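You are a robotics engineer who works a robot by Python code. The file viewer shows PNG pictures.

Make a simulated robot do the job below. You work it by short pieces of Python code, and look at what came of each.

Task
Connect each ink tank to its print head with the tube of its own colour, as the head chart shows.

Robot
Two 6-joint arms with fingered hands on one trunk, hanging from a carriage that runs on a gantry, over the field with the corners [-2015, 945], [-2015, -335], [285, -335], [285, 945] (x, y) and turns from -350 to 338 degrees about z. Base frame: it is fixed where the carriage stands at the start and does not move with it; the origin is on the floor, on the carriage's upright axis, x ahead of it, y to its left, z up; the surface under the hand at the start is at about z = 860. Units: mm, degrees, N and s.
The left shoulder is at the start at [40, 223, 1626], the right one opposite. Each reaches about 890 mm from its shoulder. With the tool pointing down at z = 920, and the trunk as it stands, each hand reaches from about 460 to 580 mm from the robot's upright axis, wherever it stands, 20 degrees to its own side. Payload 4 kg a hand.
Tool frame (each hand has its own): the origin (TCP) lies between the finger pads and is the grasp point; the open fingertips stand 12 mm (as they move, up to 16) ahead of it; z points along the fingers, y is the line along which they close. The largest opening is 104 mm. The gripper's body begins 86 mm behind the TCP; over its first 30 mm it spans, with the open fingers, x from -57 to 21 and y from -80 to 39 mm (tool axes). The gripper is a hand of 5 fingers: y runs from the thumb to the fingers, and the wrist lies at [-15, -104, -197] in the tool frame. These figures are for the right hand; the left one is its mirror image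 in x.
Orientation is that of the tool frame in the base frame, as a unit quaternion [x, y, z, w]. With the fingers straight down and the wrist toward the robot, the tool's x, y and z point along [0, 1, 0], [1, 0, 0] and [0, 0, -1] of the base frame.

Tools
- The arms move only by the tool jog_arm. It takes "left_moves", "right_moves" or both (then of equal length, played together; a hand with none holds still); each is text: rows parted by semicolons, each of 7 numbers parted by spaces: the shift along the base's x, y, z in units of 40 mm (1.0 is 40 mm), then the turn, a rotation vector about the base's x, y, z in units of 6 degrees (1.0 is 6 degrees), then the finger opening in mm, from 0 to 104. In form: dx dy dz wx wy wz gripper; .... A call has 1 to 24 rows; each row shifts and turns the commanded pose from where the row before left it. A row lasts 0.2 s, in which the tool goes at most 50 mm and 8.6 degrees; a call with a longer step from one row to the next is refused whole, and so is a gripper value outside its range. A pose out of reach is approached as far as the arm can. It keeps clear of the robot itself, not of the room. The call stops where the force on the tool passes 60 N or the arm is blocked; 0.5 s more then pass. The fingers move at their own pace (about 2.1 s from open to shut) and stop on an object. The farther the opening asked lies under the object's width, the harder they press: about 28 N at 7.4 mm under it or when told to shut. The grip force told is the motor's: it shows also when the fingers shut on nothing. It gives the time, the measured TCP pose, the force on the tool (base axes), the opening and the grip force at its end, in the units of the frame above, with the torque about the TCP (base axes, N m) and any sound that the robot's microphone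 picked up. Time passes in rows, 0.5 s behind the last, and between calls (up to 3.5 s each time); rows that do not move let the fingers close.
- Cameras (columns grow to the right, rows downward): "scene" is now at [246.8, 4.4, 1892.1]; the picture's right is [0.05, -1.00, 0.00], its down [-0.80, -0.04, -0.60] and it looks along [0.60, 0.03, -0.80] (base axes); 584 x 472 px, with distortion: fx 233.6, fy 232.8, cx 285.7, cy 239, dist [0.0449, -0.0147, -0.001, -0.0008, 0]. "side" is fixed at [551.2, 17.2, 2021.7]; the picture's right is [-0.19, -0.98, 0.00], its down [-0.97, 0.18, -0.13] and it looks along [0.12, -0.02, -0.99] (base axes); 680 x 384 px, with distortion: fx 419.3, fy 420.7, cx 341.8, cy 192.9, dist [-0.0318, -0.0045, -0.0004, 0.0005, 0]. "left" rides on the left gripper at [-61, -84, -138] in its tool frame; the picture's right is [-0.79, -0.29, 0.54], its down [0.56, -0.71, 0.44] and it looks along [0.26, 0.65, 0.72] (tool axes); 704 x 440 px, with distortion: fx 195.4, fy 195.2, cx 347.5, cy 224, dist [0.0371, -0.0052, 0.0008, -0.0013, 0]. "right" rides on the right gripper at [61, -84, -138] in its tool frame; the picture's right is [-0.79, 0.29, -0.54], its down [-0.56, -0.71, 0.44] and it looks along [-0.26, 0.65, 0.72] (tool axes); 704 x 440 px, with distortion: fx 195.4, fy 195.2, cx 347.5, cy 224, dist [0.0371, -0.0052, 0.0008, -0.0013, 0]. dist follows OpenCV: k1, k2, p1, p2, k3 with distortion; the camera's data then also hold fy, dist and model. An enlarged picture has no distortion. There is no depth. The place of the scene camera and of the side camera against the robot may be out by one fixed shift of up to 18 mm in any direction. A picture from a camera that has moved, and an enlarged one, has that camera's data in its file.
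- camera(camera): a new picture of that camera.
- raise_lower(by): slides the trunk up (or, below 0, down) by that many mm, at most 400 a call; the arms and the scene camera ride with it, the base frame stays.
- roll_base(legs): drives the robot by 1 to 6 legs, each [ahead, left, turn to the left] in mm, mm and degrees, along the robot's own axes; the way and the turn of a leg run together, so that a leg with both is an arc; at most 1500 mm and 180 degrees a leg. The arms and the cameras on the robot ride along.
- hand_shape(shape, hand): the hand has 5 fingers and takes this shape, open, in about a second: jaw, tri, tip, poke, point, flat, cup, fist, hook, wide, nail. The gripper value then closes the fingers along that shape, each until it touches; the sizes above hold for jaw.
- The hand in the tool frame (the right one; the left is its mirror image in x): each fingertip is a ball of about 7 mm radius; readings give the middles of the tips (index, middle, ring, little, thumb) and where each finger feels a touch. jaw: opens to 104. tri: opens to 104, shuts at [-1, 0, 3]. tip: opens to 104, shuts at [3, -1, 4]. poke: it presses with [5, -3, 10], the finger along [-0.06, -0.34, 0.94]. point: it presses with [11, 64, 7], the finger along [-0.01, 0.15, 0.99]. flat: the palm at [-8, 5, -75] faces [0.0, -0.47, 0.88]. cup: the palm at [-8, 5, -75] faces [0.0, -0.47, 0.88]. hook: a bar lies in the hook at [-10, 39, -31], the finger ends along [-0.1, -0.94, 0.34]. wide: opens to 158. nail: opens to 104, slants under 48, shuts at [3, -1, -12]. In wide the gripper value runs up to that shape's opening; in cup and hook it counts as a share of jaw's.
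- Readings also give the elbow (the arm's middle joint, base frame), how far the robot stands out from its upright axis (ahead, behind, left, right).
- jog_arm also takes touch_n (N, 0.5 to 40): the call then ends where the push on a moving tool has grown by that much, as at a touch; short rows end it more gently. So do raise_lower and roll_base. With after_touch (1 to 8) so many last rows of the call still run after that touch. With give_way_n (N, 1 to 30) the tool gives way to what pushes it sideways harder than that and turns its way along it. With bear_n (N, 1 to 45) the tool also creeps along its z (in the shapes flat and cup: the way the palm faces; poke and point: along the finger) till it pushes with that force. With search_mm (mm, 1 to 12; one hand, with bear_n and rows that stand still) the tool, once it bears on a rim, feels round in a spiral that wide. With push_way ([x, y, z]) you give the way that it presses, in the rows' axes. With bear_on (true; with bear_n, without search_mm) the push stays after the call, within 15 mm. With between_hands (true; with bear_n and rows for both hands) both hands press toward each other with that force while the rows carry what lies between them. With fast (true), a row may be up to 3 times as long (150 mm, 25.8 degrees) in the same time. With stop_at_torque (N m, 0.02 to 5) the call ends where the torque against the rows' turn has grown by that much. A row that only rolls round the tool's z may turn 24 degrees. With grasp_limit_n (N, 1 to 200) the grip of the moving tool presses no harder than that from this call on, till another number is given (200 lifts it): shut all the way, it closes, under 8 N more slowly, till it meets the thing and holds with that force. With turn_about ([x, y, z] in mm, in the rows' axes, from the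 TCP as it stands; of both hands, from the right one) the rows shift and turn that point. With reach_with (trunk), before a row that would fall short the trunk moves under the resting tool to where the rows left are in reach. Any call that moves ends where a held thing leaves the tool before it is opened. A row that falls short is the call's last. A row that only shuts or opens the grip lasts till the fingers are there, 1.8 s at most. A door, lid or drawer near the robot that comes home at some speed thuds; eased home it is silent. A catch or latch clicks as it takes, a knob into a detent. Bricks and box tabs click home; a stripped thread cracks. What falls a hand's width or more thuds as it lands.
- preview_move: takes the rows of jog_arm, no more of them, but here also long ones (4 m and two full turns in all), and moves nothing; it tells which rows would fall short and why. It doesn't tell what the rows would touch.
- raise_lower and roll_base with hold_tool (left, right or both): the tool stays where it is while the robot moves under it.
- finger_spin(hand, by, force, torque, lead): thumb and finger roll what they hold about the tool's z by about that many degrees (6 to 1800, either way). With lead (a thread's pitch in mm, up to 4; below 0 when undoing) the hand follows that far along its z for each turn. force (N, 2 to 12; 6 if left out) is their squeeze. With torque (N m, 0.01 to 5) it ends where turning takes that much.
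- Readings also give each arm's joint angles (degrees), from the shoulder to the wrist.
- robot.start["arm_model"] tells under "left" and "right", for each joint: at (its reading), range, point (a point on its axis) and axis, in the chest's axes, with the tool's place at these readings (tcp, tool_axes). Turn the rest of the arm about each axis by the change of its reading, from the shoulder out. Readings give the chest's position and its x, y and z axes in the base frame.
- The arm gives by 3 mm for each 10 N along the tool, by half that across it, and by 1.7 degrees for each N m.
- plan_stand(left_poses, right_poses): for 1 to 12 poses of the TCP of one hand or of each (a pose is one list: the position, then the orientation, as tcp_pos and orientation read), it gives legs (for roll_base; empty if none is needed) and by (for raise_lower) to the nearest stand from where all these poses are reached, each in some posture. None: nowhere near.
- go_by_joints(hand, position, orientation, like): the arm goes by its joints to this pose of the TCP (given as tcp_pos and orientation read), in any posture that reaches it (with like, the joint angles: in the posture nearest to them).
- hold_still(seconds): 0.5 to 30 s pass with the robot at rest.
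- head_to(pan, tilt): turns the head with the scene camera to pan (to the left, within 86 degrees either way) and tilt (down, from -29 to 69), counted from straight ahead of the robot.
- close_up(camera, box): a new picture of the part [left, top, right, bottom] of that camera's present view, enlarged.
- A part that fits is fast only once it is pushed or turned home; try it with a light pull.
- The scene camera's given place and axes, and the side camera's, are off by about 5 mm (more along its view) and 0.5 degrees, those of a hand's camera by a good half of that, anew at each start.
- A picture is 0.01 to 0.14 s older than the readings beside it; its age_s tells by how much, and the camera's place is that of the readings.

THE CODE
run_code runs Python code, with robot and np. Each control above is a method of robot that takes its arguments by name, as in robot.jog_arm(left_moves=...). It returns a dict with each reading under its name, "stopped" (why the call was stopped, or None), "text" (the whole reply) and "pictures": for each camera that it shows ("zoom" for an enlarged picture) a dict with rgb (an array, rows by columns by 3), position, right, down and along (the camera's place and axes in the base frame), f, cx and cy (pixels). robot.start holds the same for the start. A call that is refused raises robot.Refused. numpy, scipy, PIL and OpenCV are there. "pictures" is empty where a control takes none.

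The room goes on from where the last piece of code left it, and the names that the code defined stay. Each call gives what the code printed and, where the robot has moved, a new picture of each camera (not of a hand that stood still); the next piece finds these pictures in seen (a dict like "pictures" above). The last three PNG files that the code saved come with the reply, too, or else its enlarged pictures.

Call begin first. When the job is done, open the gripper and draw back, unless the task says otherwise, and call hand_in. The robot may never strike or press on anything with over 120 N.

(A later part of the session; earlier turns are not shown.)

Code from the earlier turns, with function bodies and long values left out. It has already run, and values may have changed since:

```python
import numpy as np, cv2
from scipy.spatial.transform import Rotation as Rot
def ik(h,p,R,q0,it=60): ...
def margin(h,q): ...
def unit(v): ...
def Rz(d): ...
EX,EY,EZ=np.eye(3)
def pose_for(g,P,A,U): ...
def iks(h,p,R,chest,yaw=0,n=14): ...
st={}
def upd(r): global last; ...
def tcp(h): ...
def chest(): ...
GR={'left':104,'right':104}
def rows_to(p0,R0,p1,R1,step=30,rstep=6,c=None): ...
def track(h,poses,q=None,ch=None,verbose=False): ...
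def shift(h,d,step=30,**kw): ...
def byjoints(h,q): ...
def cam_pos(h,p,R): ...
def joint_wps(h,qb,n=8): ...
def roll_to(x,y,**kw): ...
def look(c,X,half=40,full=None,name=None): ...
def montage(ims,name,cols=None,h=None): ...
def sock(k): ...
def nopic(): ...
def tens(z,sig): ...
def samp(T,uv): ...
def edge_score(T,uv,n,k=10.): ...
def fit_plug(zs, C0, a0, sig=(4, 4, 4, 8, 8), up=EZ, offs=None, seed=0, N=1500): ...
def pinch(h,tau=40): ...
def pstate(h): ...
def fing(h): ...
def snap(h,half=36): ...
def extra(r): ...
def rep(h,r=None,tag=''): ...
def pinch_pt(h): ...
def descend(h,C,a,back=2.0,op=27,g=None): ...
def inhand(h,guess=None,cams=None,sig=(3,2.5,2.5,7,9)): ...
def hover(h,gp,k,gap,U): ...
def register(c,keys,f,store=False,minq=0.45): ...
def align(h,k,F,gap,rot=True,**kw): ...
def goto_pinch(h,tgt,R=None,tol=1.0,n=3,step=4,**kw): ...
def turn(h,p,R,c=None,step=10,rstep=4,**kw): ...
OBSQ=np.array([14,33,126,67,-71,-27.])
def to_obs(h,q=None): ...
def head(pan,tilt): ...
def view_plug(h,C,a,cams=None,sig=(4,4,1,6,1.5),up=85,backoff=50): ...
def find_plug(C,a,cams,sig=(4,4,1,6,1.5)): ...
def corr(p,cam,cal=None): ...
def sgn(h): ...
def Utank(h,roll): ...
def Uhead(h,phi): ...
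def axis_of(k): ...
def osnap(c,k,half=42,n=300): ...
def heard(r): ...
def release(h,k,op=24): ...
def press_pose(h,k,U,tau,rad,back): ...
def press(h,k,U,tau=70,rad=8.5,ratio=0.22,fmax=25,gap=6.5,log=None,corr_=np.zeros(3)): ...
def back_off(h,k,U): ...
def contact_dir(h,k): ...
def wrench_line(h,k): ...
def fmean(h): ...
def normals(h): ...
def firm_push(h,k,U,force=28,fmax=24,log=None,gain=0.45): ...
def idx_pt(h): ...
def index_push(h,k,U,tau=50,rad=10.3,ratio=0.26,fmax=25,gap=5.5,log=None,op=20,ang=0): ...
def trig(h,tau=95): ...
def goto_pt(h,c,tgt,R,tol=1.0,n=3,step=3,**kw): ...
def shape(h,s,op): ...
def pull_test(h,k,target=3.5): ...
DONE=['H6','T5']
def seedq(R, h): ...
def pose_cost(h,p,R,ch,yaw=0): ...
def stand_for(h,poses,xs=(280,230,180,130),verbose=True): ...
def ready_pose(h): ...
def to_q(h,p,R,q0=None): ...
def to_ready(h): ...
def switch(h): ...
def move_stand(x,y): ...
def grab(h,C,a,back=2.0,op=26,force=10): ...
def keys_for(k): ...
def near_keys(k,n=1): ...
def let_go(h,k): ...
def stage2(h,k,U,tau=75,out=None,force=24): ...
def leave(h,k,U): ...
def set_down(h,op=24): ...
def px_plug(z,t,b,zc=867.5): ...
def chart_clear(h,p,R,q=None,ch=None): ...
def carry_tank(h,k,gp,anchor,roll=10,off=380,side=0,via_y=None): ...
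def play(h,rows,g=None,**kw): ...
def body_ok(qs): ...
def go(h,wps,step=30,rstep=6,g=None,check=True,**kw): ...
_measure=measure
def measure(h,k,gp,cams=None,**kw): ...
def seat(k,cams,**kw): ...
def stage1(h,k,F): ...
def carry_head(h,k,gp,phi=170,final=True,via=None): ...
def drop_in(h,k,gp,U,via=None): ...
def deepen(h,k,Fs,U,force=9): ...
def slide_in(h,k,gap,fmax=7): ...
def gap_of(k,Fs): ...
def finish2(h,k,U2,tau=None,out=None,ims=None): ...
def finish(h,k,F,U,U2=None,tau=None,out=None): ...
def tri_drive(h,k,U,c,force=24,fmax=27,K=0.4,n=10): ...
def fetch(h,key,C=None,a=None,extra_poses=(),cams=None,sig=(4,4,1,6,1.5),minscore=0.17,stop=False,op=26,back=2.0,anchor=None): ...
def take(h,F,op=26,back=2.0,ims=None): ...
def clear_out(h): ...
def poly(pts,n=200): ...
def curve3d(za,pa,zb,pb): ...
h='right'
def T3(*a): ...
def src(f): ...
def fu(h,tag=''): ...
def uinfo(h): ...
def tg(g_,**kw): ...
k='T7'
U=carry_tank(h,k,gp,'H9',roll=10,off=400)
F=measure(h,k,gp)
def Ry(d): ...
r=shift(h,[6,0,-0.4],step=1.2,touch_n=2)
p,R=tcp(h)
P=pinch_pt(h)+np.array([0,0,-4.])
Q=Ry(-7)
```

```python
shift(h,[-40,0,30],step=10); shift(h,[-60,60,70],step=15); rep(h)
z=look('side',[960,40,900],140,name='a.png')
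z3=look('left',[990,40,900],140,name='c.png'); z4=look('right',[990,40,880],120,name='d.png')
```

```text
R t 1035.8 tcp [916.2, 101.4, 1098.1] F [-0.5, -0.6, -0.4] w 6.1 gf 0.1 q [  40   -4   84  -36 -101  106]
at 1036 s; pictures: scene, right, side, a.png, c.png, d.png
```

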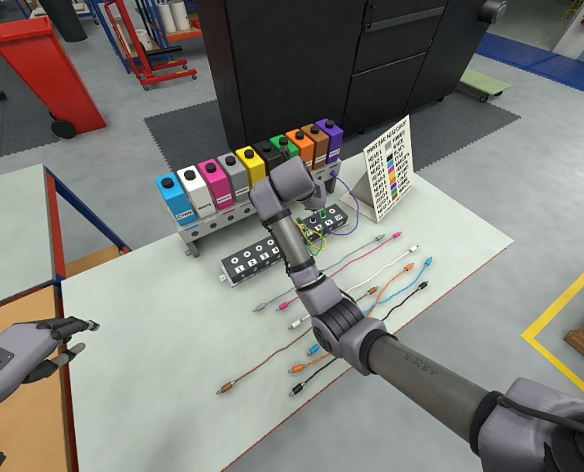

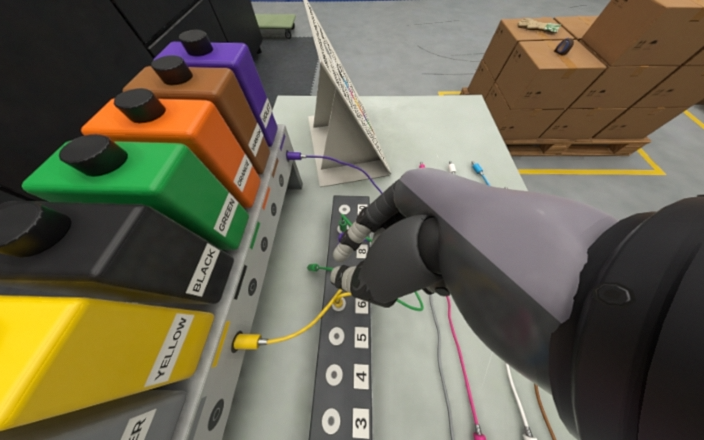

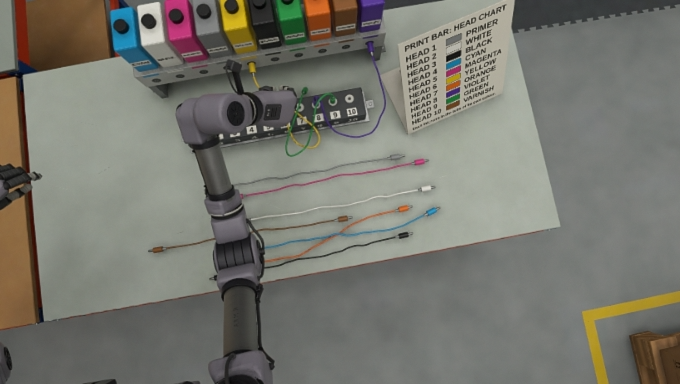

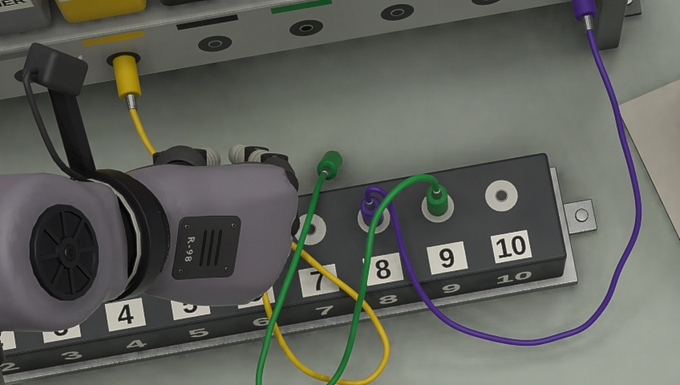

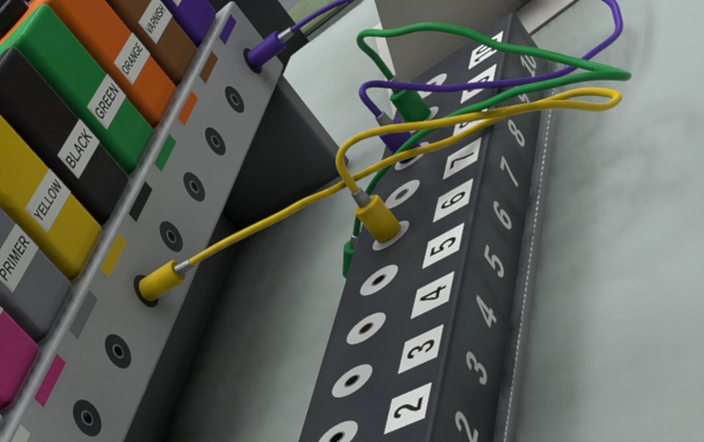

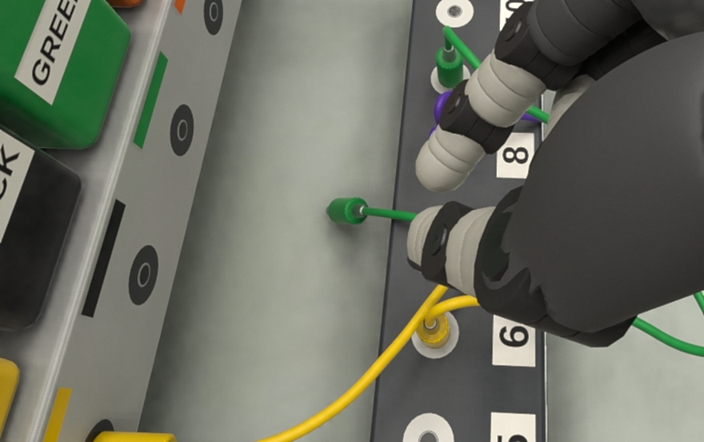

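```python
tail=T3((z,324,177),(z4,366,212),(z3,357,233)); print('tail',tail)
mid=T3((z,330,163),(z4,344,210)); print('mid',mid)
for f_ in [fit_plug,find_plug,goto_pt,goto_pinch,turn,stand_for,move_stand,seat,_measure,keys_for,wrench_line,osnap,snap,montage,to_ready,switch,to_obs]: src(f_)
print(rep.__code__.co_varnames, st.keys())
```

```text
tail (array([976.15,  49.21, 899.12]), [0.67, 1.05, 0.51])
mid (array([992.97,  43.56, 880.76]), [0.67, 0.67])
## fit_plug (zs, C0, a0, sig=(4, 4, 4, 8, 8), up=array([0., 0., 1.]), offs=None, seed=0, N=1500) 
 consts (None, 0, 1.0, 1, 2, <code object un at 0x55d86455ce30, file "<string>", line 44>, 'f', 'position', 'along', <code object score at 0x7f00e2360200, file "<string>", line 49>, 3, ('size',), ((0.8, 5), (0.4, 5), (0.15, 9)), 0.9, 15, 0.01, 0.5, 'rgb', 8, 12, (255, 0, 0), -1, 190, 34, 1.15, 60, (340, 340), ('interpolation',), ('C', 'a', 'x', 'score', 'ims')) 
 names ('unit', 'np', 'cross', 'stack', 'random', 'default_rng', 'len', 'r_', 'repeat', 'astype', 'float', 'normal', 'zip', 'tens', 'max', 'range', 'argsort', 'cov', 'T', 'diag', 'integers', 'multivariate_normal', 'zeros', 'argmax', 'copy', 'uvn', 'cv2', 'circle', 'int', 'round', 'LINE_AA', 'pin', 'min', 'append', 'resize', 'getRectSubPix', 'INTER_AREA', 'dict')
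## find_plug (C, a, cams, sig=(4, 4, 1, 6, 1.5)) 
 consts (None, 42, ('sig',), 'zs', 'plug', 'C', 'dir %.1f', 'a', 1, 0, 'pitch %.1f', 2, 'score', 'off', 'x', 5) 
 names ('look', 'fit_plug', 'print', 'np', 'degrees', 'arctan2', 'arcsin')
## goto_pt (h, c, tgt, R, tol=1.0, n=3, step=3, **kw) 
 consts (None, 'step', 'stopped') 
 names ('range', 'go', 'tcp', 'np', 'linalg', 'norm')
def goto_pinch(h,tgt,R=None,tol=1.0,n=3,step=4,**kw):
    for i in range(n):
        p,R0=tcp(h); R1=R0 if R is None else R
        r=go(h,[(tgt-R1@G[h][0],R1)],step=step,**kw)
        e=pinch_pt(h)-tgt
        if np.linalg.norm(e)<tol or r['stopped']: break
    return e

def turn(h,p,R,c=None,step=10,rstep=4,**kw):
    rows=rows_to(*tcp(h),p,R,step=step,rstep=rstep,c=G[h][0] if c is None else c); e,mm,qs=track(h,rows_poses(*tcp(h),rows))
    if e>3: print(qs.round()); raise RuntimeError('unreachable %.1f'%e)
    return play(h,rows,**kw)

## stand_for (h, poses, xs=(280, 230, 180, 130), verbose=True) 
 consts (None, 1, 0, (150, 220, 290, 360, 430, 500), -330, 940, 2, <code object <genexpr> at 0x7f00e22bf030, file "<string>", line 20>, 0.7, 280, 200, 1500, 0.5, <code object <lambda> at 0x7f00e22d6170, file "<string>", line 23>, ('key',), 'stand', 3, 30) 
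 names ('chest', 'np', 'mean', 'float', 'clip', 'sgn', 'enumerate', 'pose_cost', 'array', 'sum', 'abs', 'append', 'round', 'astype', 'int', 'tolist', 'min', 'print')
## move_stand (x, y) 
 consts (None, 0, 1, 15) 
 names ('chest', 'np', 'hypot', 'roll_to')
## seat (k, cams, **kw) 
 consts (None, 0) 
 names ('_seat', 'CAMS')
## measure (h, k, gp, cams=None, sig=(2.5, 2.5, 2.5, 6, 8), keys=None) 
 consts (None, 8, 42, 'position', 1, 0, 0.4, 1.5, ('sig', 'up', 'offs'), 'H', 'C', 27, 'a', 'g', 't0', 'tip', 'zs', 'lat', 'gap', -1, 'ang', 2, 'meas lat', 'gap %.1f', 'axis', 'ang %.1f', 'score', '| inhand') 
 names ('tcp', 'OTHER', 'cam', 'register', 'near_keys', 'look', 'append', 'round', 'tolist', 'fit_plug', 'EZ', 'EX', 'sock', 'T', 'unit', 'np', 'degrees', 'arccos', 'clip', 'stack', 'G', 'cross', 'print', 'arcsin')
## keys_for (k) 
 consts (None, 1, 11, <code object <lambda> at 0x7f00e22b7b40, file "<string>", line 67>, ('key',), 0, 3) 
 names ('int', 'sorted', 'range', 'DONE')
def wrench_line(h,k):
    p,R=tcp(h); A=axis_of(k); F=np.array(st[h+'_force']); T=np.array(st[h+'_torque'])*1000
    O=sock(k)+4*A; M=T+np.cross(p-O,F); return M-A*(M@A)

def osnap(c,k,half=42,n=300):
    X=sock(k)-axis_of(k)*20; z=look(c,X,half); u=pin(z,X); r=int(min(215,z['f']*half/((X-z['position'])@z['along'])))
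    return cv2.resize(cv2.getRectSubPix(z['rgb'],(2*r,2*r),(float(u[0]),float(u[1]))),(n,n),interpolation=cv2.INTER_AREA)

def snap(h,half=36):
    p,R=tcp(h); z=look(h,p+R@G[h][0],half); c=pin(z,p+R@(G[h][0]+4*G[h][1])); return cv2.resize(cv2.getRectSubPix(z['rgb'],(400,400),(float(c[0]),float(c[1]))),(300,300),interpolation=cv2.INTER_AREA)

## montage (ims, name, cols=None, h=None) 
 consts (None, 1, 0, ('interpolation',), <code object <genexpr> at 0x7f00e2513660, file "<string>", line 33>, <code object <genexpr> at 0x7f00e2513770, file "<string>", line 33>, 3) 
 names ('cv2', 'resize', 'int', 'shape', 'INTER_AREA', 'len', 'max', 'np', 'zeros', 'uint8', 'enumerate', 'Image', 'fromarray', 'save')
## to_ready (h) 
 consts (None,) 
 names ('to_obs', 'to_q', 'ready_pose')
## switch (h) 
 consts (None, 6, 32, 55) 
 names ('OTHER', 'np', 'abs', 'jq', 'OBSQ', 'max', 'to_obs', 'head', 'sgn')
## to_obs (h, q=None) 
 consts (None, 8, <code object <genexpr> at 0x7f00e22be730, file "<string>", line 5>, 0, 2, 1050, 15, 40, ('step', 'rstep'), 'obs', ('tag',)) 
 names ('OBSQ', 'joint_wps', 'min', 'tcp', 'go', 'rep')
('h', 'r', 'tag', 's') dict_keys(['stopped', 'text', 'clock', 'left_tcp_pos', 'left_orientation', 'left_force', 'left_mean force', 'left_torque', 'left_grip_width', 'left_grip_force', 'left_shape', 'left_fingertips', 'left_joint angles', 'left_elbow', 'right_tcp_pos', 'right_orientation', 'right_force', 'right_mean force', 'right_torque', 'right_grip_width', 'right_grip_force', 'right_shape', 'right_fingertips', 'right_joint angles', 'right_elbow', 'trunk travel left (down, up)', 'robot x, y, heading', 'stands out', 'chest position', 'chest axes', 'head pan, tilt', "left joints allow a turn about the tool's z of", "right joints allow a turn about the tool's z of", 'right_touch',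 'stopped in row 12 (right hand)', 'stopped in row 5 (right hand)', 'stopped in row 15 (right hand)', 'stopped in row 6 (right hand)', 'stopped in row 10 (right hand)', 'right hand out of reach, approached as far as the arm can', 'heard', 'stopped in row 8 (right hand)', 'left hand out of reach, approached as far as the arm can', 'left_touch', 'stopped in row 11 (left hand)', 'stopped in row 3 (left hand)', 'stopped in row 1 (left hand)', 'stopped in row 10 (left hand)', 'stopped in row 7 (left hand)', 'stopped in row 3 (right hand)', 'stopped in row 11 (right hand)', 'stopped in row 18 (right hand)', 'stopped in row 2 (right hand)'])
at 1036 s; pictures: none, as the robot has not moved
```

```python
C0=np.array([992,44,882.]); a0=unit([0.66,-0.22,-0.72])
zs=[look(c,C0,42) for c in ('right','side','left')]
Fp=fit_plug(zs[:2],C0,a0,sig=(3,3,3,8,8),up=unit([0.72,0,0.66]))
print(Fp['C'],Fp['a'],Fp['score'],Fp['x'])
montage(Fp['ims']+[cv2.resize(zs[2]['rgb'],(544,340))],'a.png')
def hand_R(h,zdir,xp):
    zt=unit(zdir); x=unit(np.array(xp,float)-zt*(np.array(xp,float)@zt))*sgn(h); return np.stack([x,np.cross(zt,x),zt],1)
cT=trig(h,90)[0]
for yaw in (0,-18):
    Rg=Rz(yaw)@hand_R(h,[np.sin(np.radians(13)),0,-np.cos(np.radians(13))],[-1,0,0])
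    Pg=Fp['C']-3.5*Fp['a']
    gq=(cT,Rg.T@Fp['a'],None); ug=unit(Rg[:,0]-Fp['a']*(Rg[:,0]@Fp['a'])); gq=(cT,Rg.T@Fp['a'],Rg.T@ug)
    print(yaw,gq)
    poses=[(Pg-Rg@cT,Rg),(Pg-Rg@cT+[-30,0,150],Rg),pose_for(gq,sock('T7')-[16,0,0],EX,-EZ)]
    try: print(stand_for(h,poses,xs=(280,)))
    except Exception as e: print(e)
```

```text
[991.06  43.79 882.24] [ 0.59 -0.21 -0.78] [0.43, 0.38] [-0.75 -0.38 -0.53  0.42 -5.28 -0.49  0.84]
0 (array([-1.5,  0.8,  3.5]), array([-0.4 , -0.21,  0.89]), array([ 0.92, -0.09,  0.39]))
stand 1000000000.8 280 262 [None, [55, 5, 57, 42, -100, -86], [42, 13, 54, 79, -64, -146]]

-18 (array([-1.5,  0.8,  3.5]), array([-0.43, -0.02,  0.9 ]), array([ 0.9 , -0.01,  0.43]))
stand 10.5 280 193 [[58, -3, 24, 33, -61, -85], [48, -5, 71, 27, -93, -66], [34, 0, 71, 50, -54, -125]]
(280, 193.18300418519797)
at 1036 s; pictures: a.png
```

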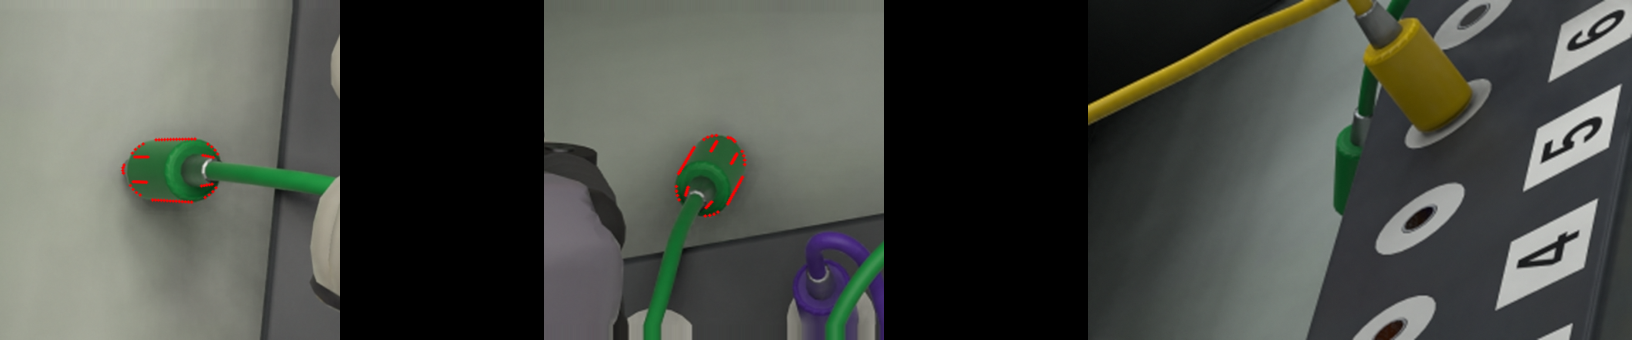

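```python
print(st['trunk travel left (down, up)'], st['robot x, y, heading'])
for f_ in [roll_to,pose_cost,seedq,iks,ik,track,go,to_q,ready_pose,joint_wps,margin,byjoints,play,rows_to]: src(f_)
print(OBSQ, GR)
Rg=hand_R(h,[np.sin(np.radians(14)),0,-np.cos(np.radians(14))],[-1,0,0]); Pg=Fp['C']-3.5*Fp['a']
q=Rot.from_matrix(Rg).as_quat()
r=robot.plan_stand(right_poses=[list(map(float,np.r_[Pg-Rg@cT,q]))]); print(r['text'][:600])
```

```text
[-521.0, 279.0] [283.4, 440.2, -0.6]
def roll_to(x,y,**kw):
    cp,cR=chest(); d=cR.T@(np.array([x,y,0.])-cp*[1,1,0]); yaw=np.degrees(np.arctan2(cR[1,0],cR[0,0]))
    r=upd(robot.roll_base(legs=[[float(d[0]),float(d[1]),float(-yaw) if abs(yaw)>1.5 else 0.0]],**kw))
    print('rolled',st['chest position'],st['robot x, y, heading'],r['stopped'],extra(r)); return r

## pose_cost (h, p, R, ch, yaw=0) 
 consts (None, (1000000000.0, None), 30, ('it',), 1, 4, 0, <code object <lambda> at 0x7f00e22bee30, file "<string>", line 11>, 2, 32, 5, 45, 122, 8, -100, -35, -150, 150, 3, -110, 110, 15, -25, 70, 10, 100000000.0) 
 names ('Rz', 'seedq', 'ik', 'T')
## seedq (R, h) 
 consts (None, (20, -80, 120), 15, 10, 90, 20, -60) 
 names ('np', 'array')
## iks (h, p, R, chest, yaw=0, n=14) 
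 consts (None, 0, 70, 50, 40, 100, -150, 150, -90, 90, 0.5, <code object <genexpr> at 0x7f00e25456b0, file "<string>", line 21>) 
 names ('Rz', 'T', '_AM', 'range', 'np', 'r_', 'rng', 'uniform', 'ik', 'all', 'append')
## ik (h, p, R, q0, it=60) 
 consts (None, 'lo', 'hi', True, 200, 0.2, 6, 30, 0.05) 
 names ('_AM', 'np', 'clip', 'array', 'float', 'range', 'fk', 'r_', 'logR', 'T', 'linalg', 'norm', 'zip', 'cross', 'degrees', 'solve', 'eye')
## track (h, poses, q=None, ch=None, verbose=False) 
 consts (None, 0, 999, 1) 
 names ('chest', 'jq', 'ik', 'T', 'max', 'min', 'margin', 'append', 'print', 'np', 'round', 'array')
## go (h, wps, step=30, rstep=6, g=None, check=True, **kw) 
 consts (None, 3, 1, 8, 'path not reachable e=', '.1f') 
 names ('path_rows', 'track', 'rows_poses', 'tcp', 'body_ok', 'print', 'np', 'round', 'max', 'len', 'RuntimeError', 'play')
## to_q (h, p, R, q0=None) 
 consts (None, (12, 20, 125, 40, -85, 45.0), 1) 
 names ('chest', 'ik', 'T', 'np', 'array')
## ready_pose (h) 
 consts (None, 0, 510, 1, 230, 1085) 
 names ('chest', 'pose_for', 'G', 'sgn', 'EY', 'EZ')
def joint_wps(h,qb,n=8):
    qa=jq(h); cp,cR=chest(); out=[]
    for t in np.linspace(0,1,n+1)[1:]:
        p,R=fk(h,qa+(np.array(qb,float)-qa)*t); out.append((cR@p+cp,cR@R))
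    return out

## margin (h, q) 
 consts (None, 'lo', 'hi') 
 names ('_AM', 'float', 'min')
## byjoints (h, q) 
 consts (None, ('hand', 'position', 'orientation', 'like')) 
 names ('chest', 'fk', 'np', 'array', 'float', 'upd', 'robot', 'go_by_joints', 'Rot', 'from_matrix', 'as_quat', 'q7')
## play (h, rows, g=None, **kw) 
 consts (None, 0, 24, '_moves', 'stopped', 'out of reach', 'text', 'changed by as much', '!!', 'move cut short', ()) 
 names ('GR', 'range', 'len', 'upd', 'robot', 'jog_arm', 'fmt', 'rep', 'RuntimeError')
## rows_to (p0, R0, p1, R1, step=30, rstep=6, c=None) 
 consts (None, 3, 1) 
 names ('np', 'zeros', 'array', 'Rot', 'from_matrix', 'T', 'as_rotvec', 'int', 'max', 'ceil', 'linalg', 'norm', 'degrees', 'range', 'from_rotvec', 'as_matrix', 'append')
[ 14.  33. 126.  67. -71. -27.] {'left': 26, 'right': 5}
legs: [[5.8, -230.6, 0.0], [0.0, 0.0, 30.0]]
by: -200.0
at 1036 s; pictures: scene, side
```

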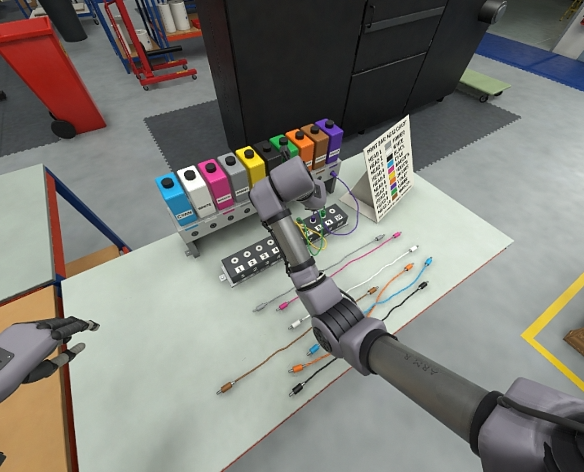

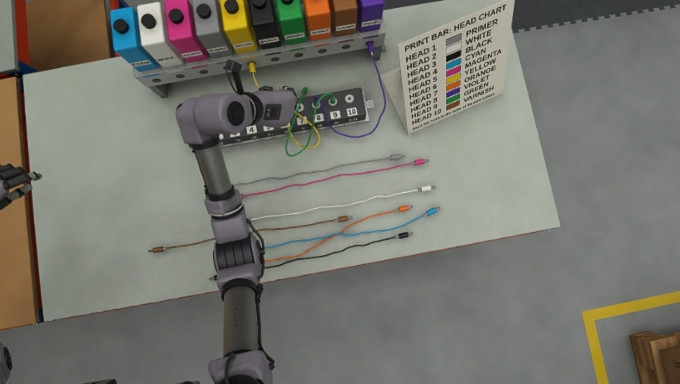

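```python
def chuck_R(lean,yaw): return Rz(yaw)@hand_R(h,[np.sin(np.radians(lean)),0,-np.cos(np.radians(lean))],[-1,0,0])
Rg=chuck_R(14,-4)
ug=unit(Rg[:,0]-Fp['a']*(Rg[:,0]@Fp['a'])); gq=(cT,Rg.T@Fp['a'],Rg.T@ug); print(gq)
poses=[(Pg-Rg@cT,Rg),(Pg-Rg@cT+[-30,0,150],Rg),pose_for(gq,sock('T7')-[16,0,0],EX,-EZ)]
for cz in (1348,1290,1240):
    for cy in (130,200,270):
        out=[pose_cost(h,p,R,np.array([280,cy,cz])) for p,R in poses]
        print(cz,cy,[None if o[1] is None else np.round(o[1]).astype(int).tolist() for o in out])
print(tcp('left')[0], st['right_elbow'], st['left_elbow'])
```

```text
(array([-1.5,  0.8,  3.5]), array([-0.4 , -0.17,  0.9 ]), array([ 0.92, -0.07,  0.39]))
1348 130 [None, [52, -10, 63, 28, -94, -77], [37, -3, 65, 59, -56, -136]]
1348 200 [None, [52, -2, 64, 35, -97, -79], [38, 5, 64, 68, -59, -138]]
1348 270 [None, [53, 6, 62, 41, -98, -83], [40, 13, 58, 77, -62, -143]]
1290 130 [[62, -8, 26, 32, -71, -90], [56, -10, 66, 29, -100, -73], [38, -3, 74, 54, -61, -126]]
1290 200 [[62, -1, 28, 36, -75, -95], [55, -2, 68, 36, -103, -75], [38, 5, 73, 63, -63, -128]]
1290 270 [None, [56, 6, 66, 42, -104, -78], [40, 14, 69, 73, -64, -132]]
1240 130 [[59, -8, 42, 30, -81, -84], [60, -10, 68, 30, -105, -69], [39, -4, 79, 50, -65, -119]]
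1240 200 [[59, -2, 43, 35, -85, -87], [60, -2, 69, 37, -107, -71], [40, 5, 79, 60, -66, -121]]
1240 270 [[61, 5, 38, 40, -86, -93], [61, 6, 67, 43, -108, -75], [41, 14, 75, 70, -67, -124]]
[ 804.6  667.6 1122.7] [564.2, 241.8, 1104.6] [425.3, 852.1, 1074.2]
at 1036 s; pictures: none, as the robot has not moved
```

```python
clear_out(h)
shape(h,'tri',27)
move_stand(280,205)
r=upd(robot.raise_lower(by=-108,hold_tool='right')); print(chest()[0],r['stopped']); rep(h); rep('left')
go(h,[(Pg-Rg@cT+[-110,0,200],Rg),(Pg-Rg@cT+[-32,0,135],Rg)],step=20,rstep=5); rep(h); fing(h)
print(st['right_fingertips'])
z3=look('left',[980,44,960],130,name='c.png'); z4=look('right',[990,44,885],70,name='d.png')
```

```text
obs R t 1040.4 tcp [790.7, 202.7, 1083.6] F [-1.1, -0.1, 0.6] w 6.1 gf 0.0 q [ 13  23 125  43 -88  49]  
rolled [279.7, 207.1, 1347.6] [278.2, 206.3, -0.4] None []
[ 278.3  208.1 1239.6] None
 R t 1048.2 tcp [789.5, -31.7, 1084.2] F [0.1, 0.0, 0.2] w 28.1 gf 0.1 q [  27   27  130   51 -102   60]  
 L t 1048.2 tcp [802.5, 434.2, 1015.0] F [-0.7, 0.0, -0.1] w 25.8 gf 0.0 q [ 14  33 126  67 -71 -26]  
[[  28.   26.  128.   51. -102.   55.]
 [  32.   23.  124.   53. -103.   39.]
 [  36.   19.  119.   53. -105.   23.]
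 [  39.   15.  115.   54. -108.    8.]
 [  43.   11.  110.   53. -111.   -7.]
 [  46.    8.  105.   51. -115.  -22.]
 [  50.    4.  101.   49. -115.  -37.]
 [  53.    0.   96.   45. -115.  -53.]
 [  54.   -1.   87.   40. -115.  -63.]
 [  57.   -1.   74.   37. -109.  -71.]]
Traceback (most recent call last):
  File "code126", line 5, in <module>
    go(h,[(Pg-Rg@cT+[-110,0,200],Rg),(Pg-Rg@cT+[-32,0,135],Rg)],step=20,rstep=5); rep(h); fing(h)
    ~~^^^^^^^^^^^^^^^^^^^^^^^^^^^^^^^^^^^^^^^^^^^^^^^^^^^^^^^^^^^^^^^^^^^^^^^^^^
RuntimeError: path not reachable e=40.3
at 1048 s; pictures: scene, right, left, side
```

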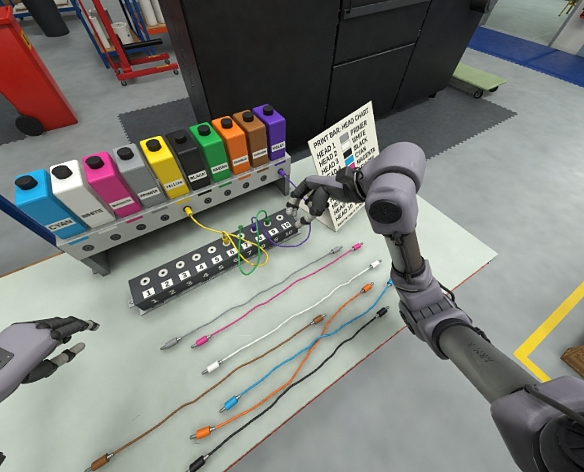

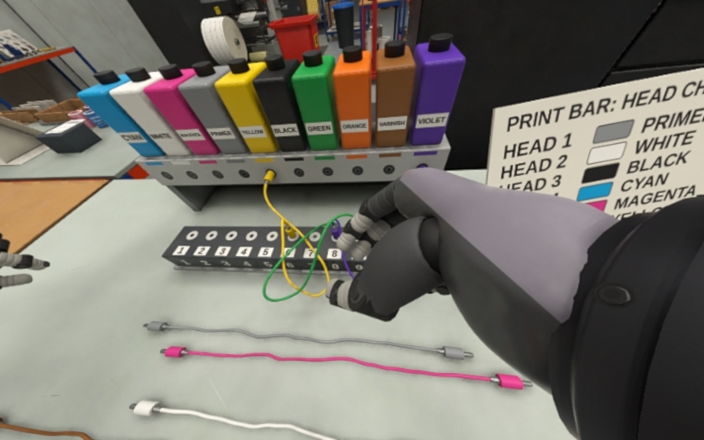

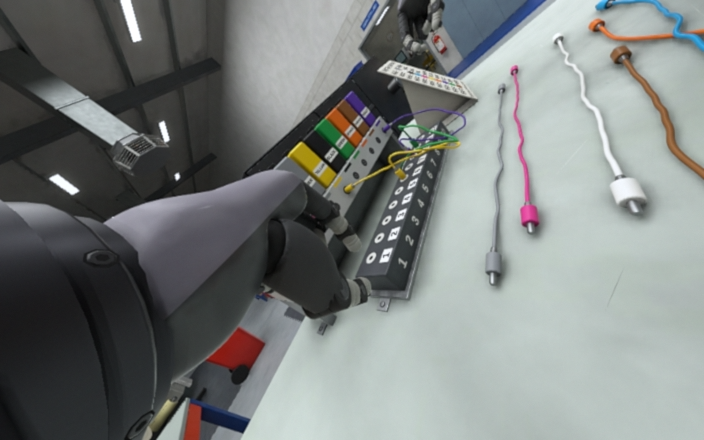

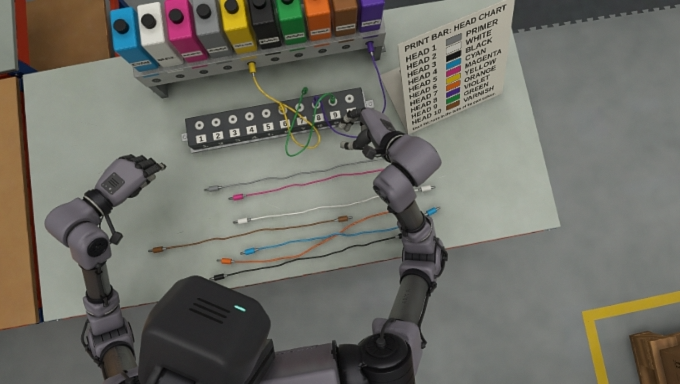

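```python
R1=chuck_R(40,-4); R2=chuck_R(20,-4)
go(h,[(np.array([870,44,1065.])-R1@cT,R1),(Pg-R2@cT+[-25,0,135],R2)],step=20,rstep=5); rep(h); fing(h)
print(st['right_fingertips'])
z3=look('left',[980,44,980],140,name='c.png'); z4=look('right',[990,44,885],70,name='d.png')
```

```text
R t 1055.4 tcp [961.7, 43.5, 1022.3] F [-0.5, 0.0, -0.7] w 28.1 gf 0.0 q [  56   -2   74   35 -103  -76]  
  w 28.1 gf 0.0 idx [6.9, 20.2, 3.6] thumb [0.2, -22.5, 3.2] touch None 
[[6.9, 20.2, 3.6], [-9.9, 19.9, 4.0], [-25.6, -7.6, -54.3], [-42.2, -8.6, -61.9], [0.2, -22.5, 3.2]]
at 1055 s; pictures: scene, right, side, c.png, d.png
```

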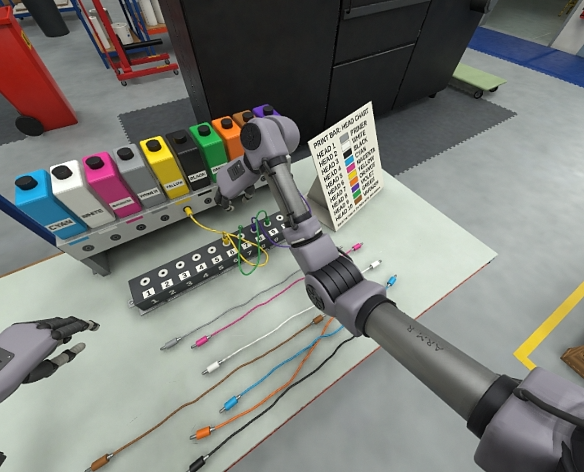

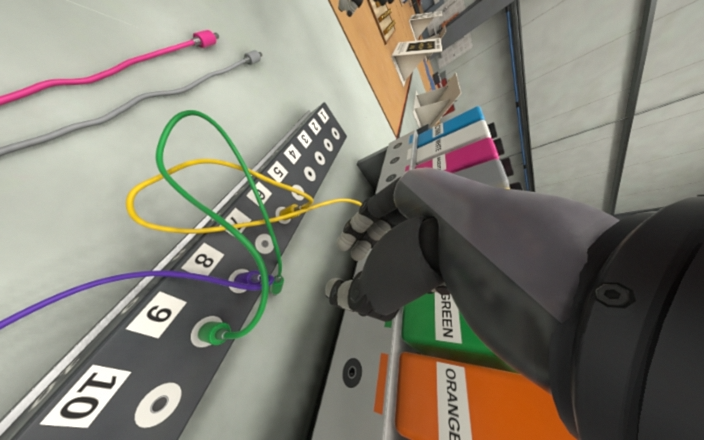

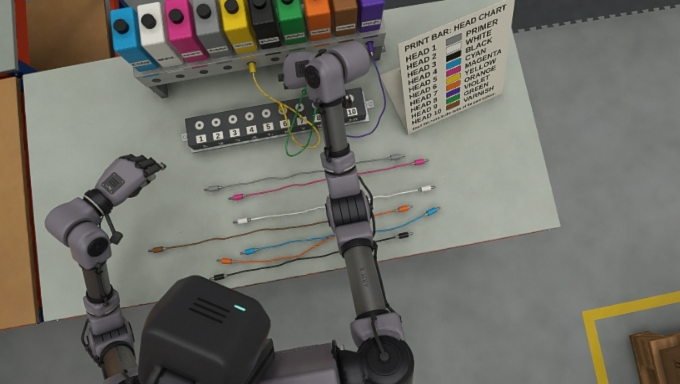

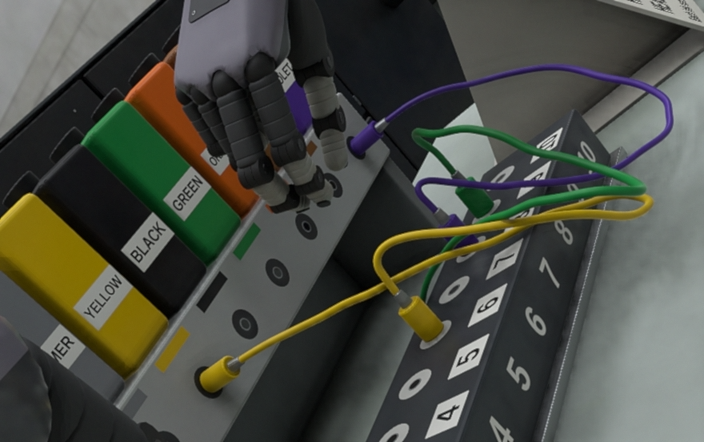

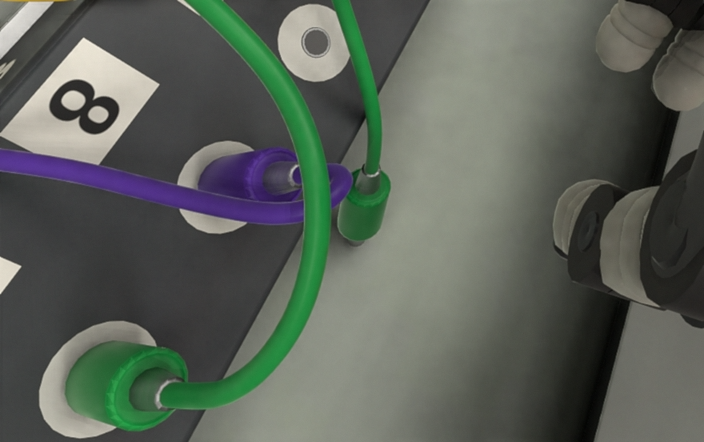

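```python
zn=look('right',Fp['C'],42)
Fp2=fit_plug([zn,zs[0],zs[1]],Fp['C'],Fp['a'],sig=(2,2,2,6,6),up=unit([0.72,0,0.66])); print(Fp2['C'],Fp2['a'],Fp2['score'])
Pg=Fp2['C']-3.5*Fp2['a']; Rg=chuck_R(14,-4)
r=go(h,[(Pg-Rg@cT+[-6,0,95],Rg),(Pg-Rg@cT+[-1,0,45],Rg)],step=5,rstep=1.5,touch_n=2); rep(h); fing(h)
z3=look('left',[980,44,960],110,name='c.png'); z4=look('right',[985,44,895],70,name='d.png'); z5=look('scene',[960,20,950],110,name='e.png')
```

```text
[989.2   44.15 880.48] [ 0.58 -0.21 -0.79] [0.36, 0.41, 0.38]
 R t 1059.8 tcp [984.1, 46.0, 931.5] F [-0.4, 0.1, -0.1] w 28.1 gf 0.0 q [ 59  -1  50  35 -91 -83]  
  w 28.1 gf 0.0 idx [6.9, 20.2, 3.6] thumb [0.2, -22.5, 3.2] touch None
at 1060 s; pictures: scene, right, side, c.png, d.png, e.png
```

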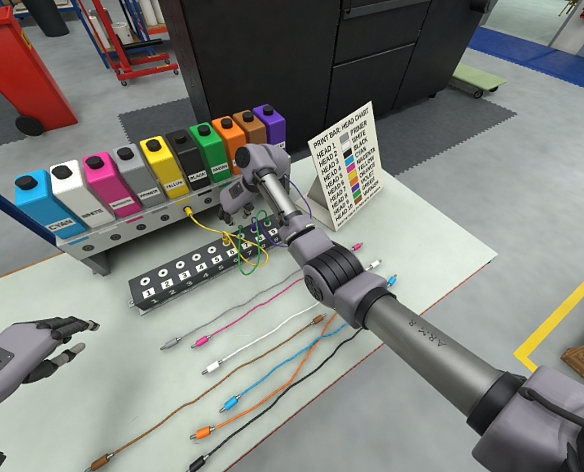

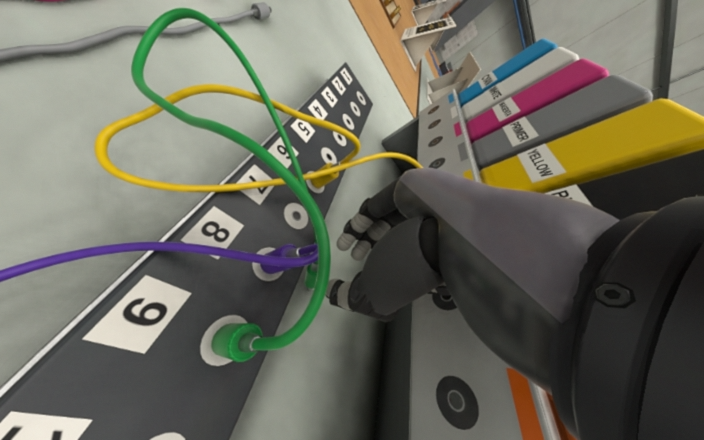

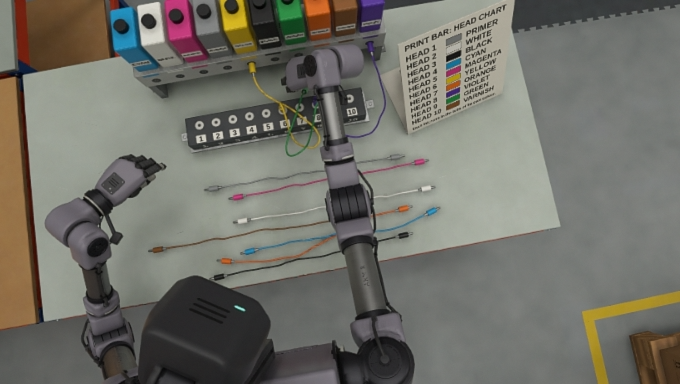

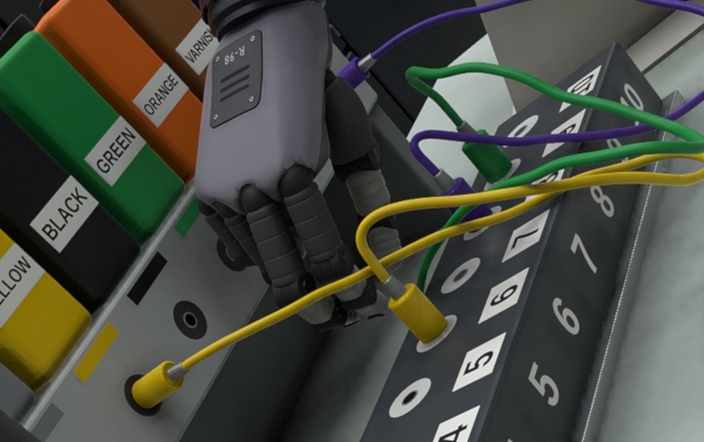

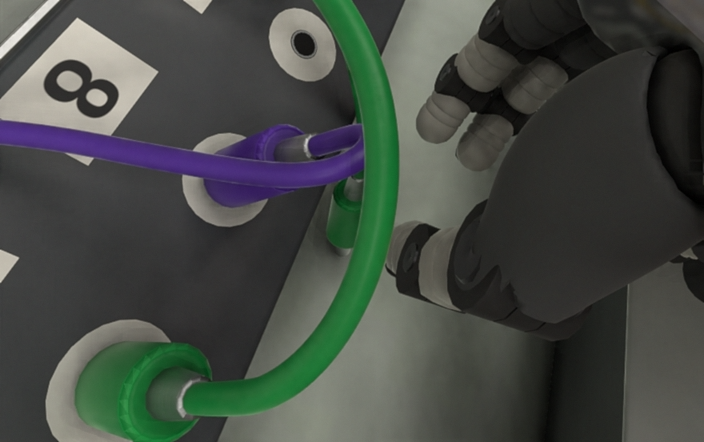

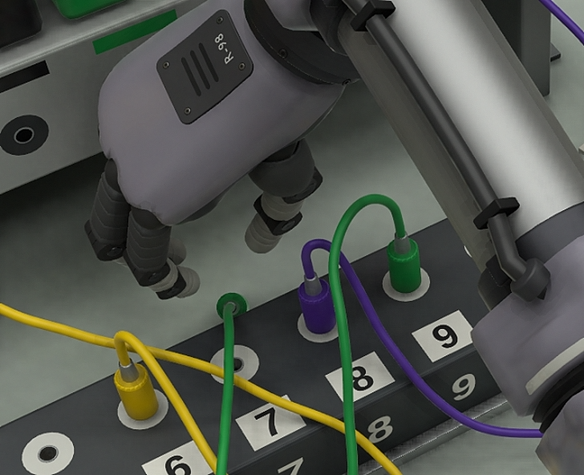

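```python
Cg=np.array([989.5,44,882.3]); Pg=Cg-3.5*Fp2['a']
r=go(h,[(Pg-Rg@cT,Rg)],step=3,touch_n=2); rep(h); fing(h)
p,R=tcp(h); print(p+R@cT-Pg)
z3=look('left',[980,44,930],80,name='c.png'); z4=look('right',[987,44,888],40,name='d.png'); z5=look('scene',[975,40,910],70,name='e.png')
```

```text
R t 1063.2 tcp [986.0, 43.5, 887.0] F [0.3, 0.4, -0.7] w 28.1 gf 0.0 q [ 59  -1  42  35 -85 -88]  
  w 28.1 gf 0.0 idx [6.9, 20.2, 3.6] thumb [0.2, -22.5, 3.2] touch None 
[ 0.88 -0.63 -1.09]
at 1063 s; pictures: scene, right, side, c.png, d.png, e.png
```

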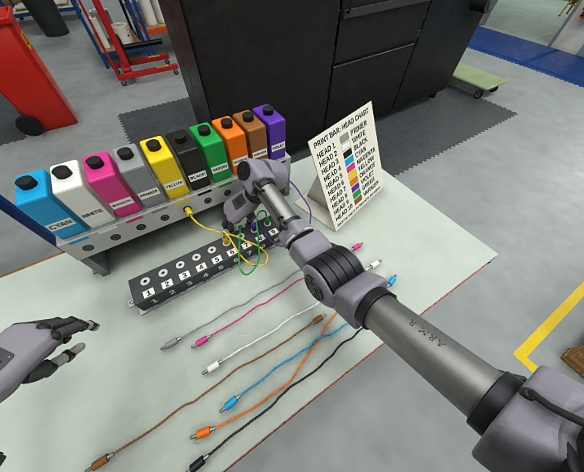

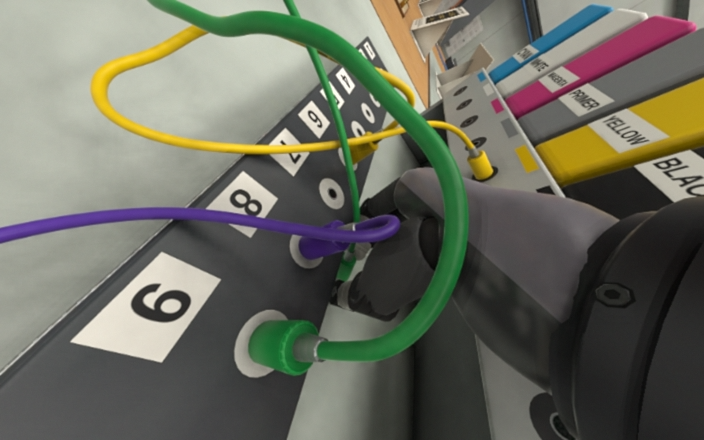

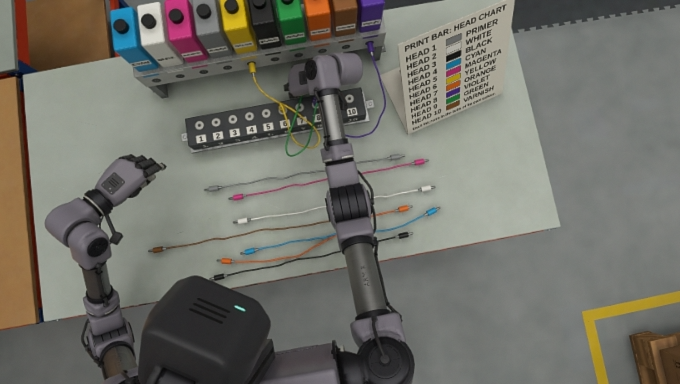

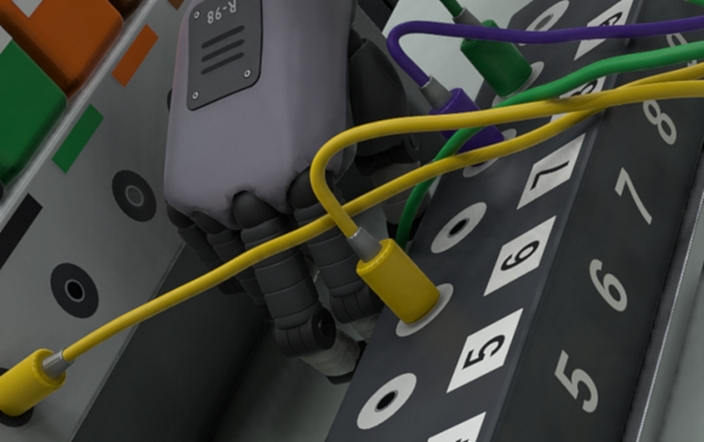

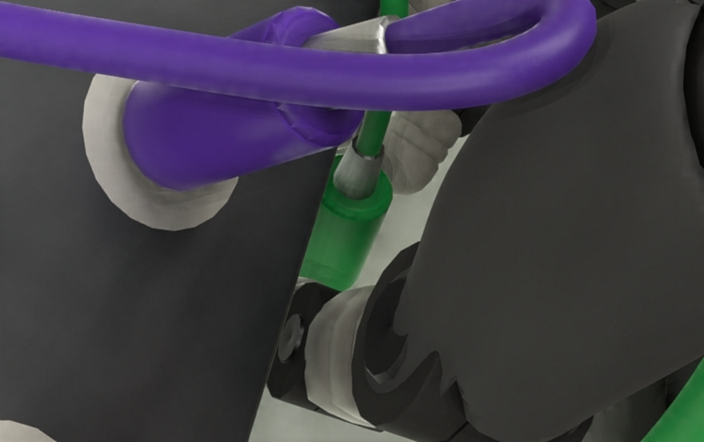

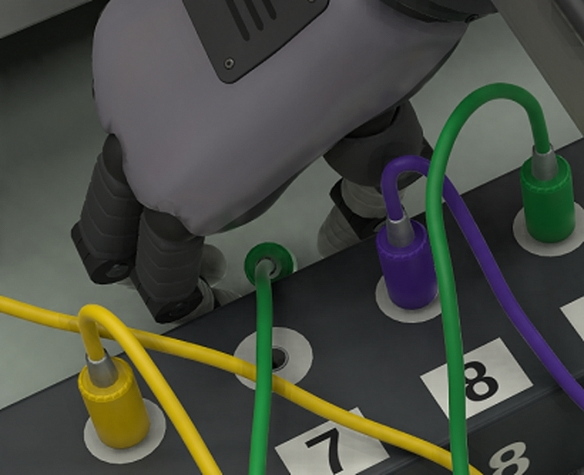

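```python
tg(18,grasp_limit_n=6); tg(0,grasp_limit_n=6); print(st['right_fingertips'],st.get('right_touch'))
z5=look('scene',[975,40,910],50,name='e.png')
tg(0,grasp_limit_n=18); print(st['right_fingertips'],st.get('right_touch'))
z4=look('right',[987,44,888],40,name='d.png'); z5=look('scene',[975,40,910],50,name='c.png')
```

```text
18 R t 1064.4 tcp [986.2, 43.3, 887.2] F [0.0, -0.6, -0.4] w 18.1 gf 0.1 q [ 59  -1  42  35 -85 -88]  
  w 18.1 gf 0.1 idx [6.6, 15.9, 4.3] thumb [-0.1, -16.1, 3.6] touch None 
0 R t 1065.9 tcp [986.1, 43.4, 887.1] F [-0.5, 0.4, -0.1] w 6.9 gf 4.7 q [ 59  -1  42  35 -85 -88]  
  w 6.9 gf 4.7 idx [6.1, 9.9, 3.5] thumb [0.0, -13.3, 2.6] touch [[3.7, 5.1, 1.8], [0.0, -7.3, 3.7]] [[-6.1, 5.9, 4.4]]
[[6.1, 9.9, 3.5], [-9.8, 9.4, 4.2], [-26.1, -6.9, -62.3], [-42.2, -10.3, -66.9], [0.0, -13.3, 2.6]] [[3.7, 5.1, 1.8], [-6.1, 5.9, 4.4], None, None, [0.0, -7.3, 3.7]]
0 R t 1067.0 tcp [986.2, 43.3, 887.3] F [0.1, -0.1, 0.6] w 5.3 gf 13.8 q [ 59  -1  42  35 -85 -88]  
  w 5.3 gf 13.8 idx [5.8, 8.0, 3.6] thumb [0.6, -11.1, 3.5] touch [[3.9, 6.7, 2.1], [-1.0, -6.3, 3.4]] [[-7.0, 7.0, 3.9]]
[[5.8, 8.0, 3.6], [-9.8, 9.4, 4.2], [-26.7, -3.9, -65.8], [-43.4, -6.7, -70.0], [0.6, -11.1, 3.5]] [[3.9, 6.7, 2.1], [-7.0, 7.0, 3.9], None, None, [-1.0, -6.3, 3.4]]
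at 1067 s; pictures: scene, right, side, e.png, d.png, c.png
```

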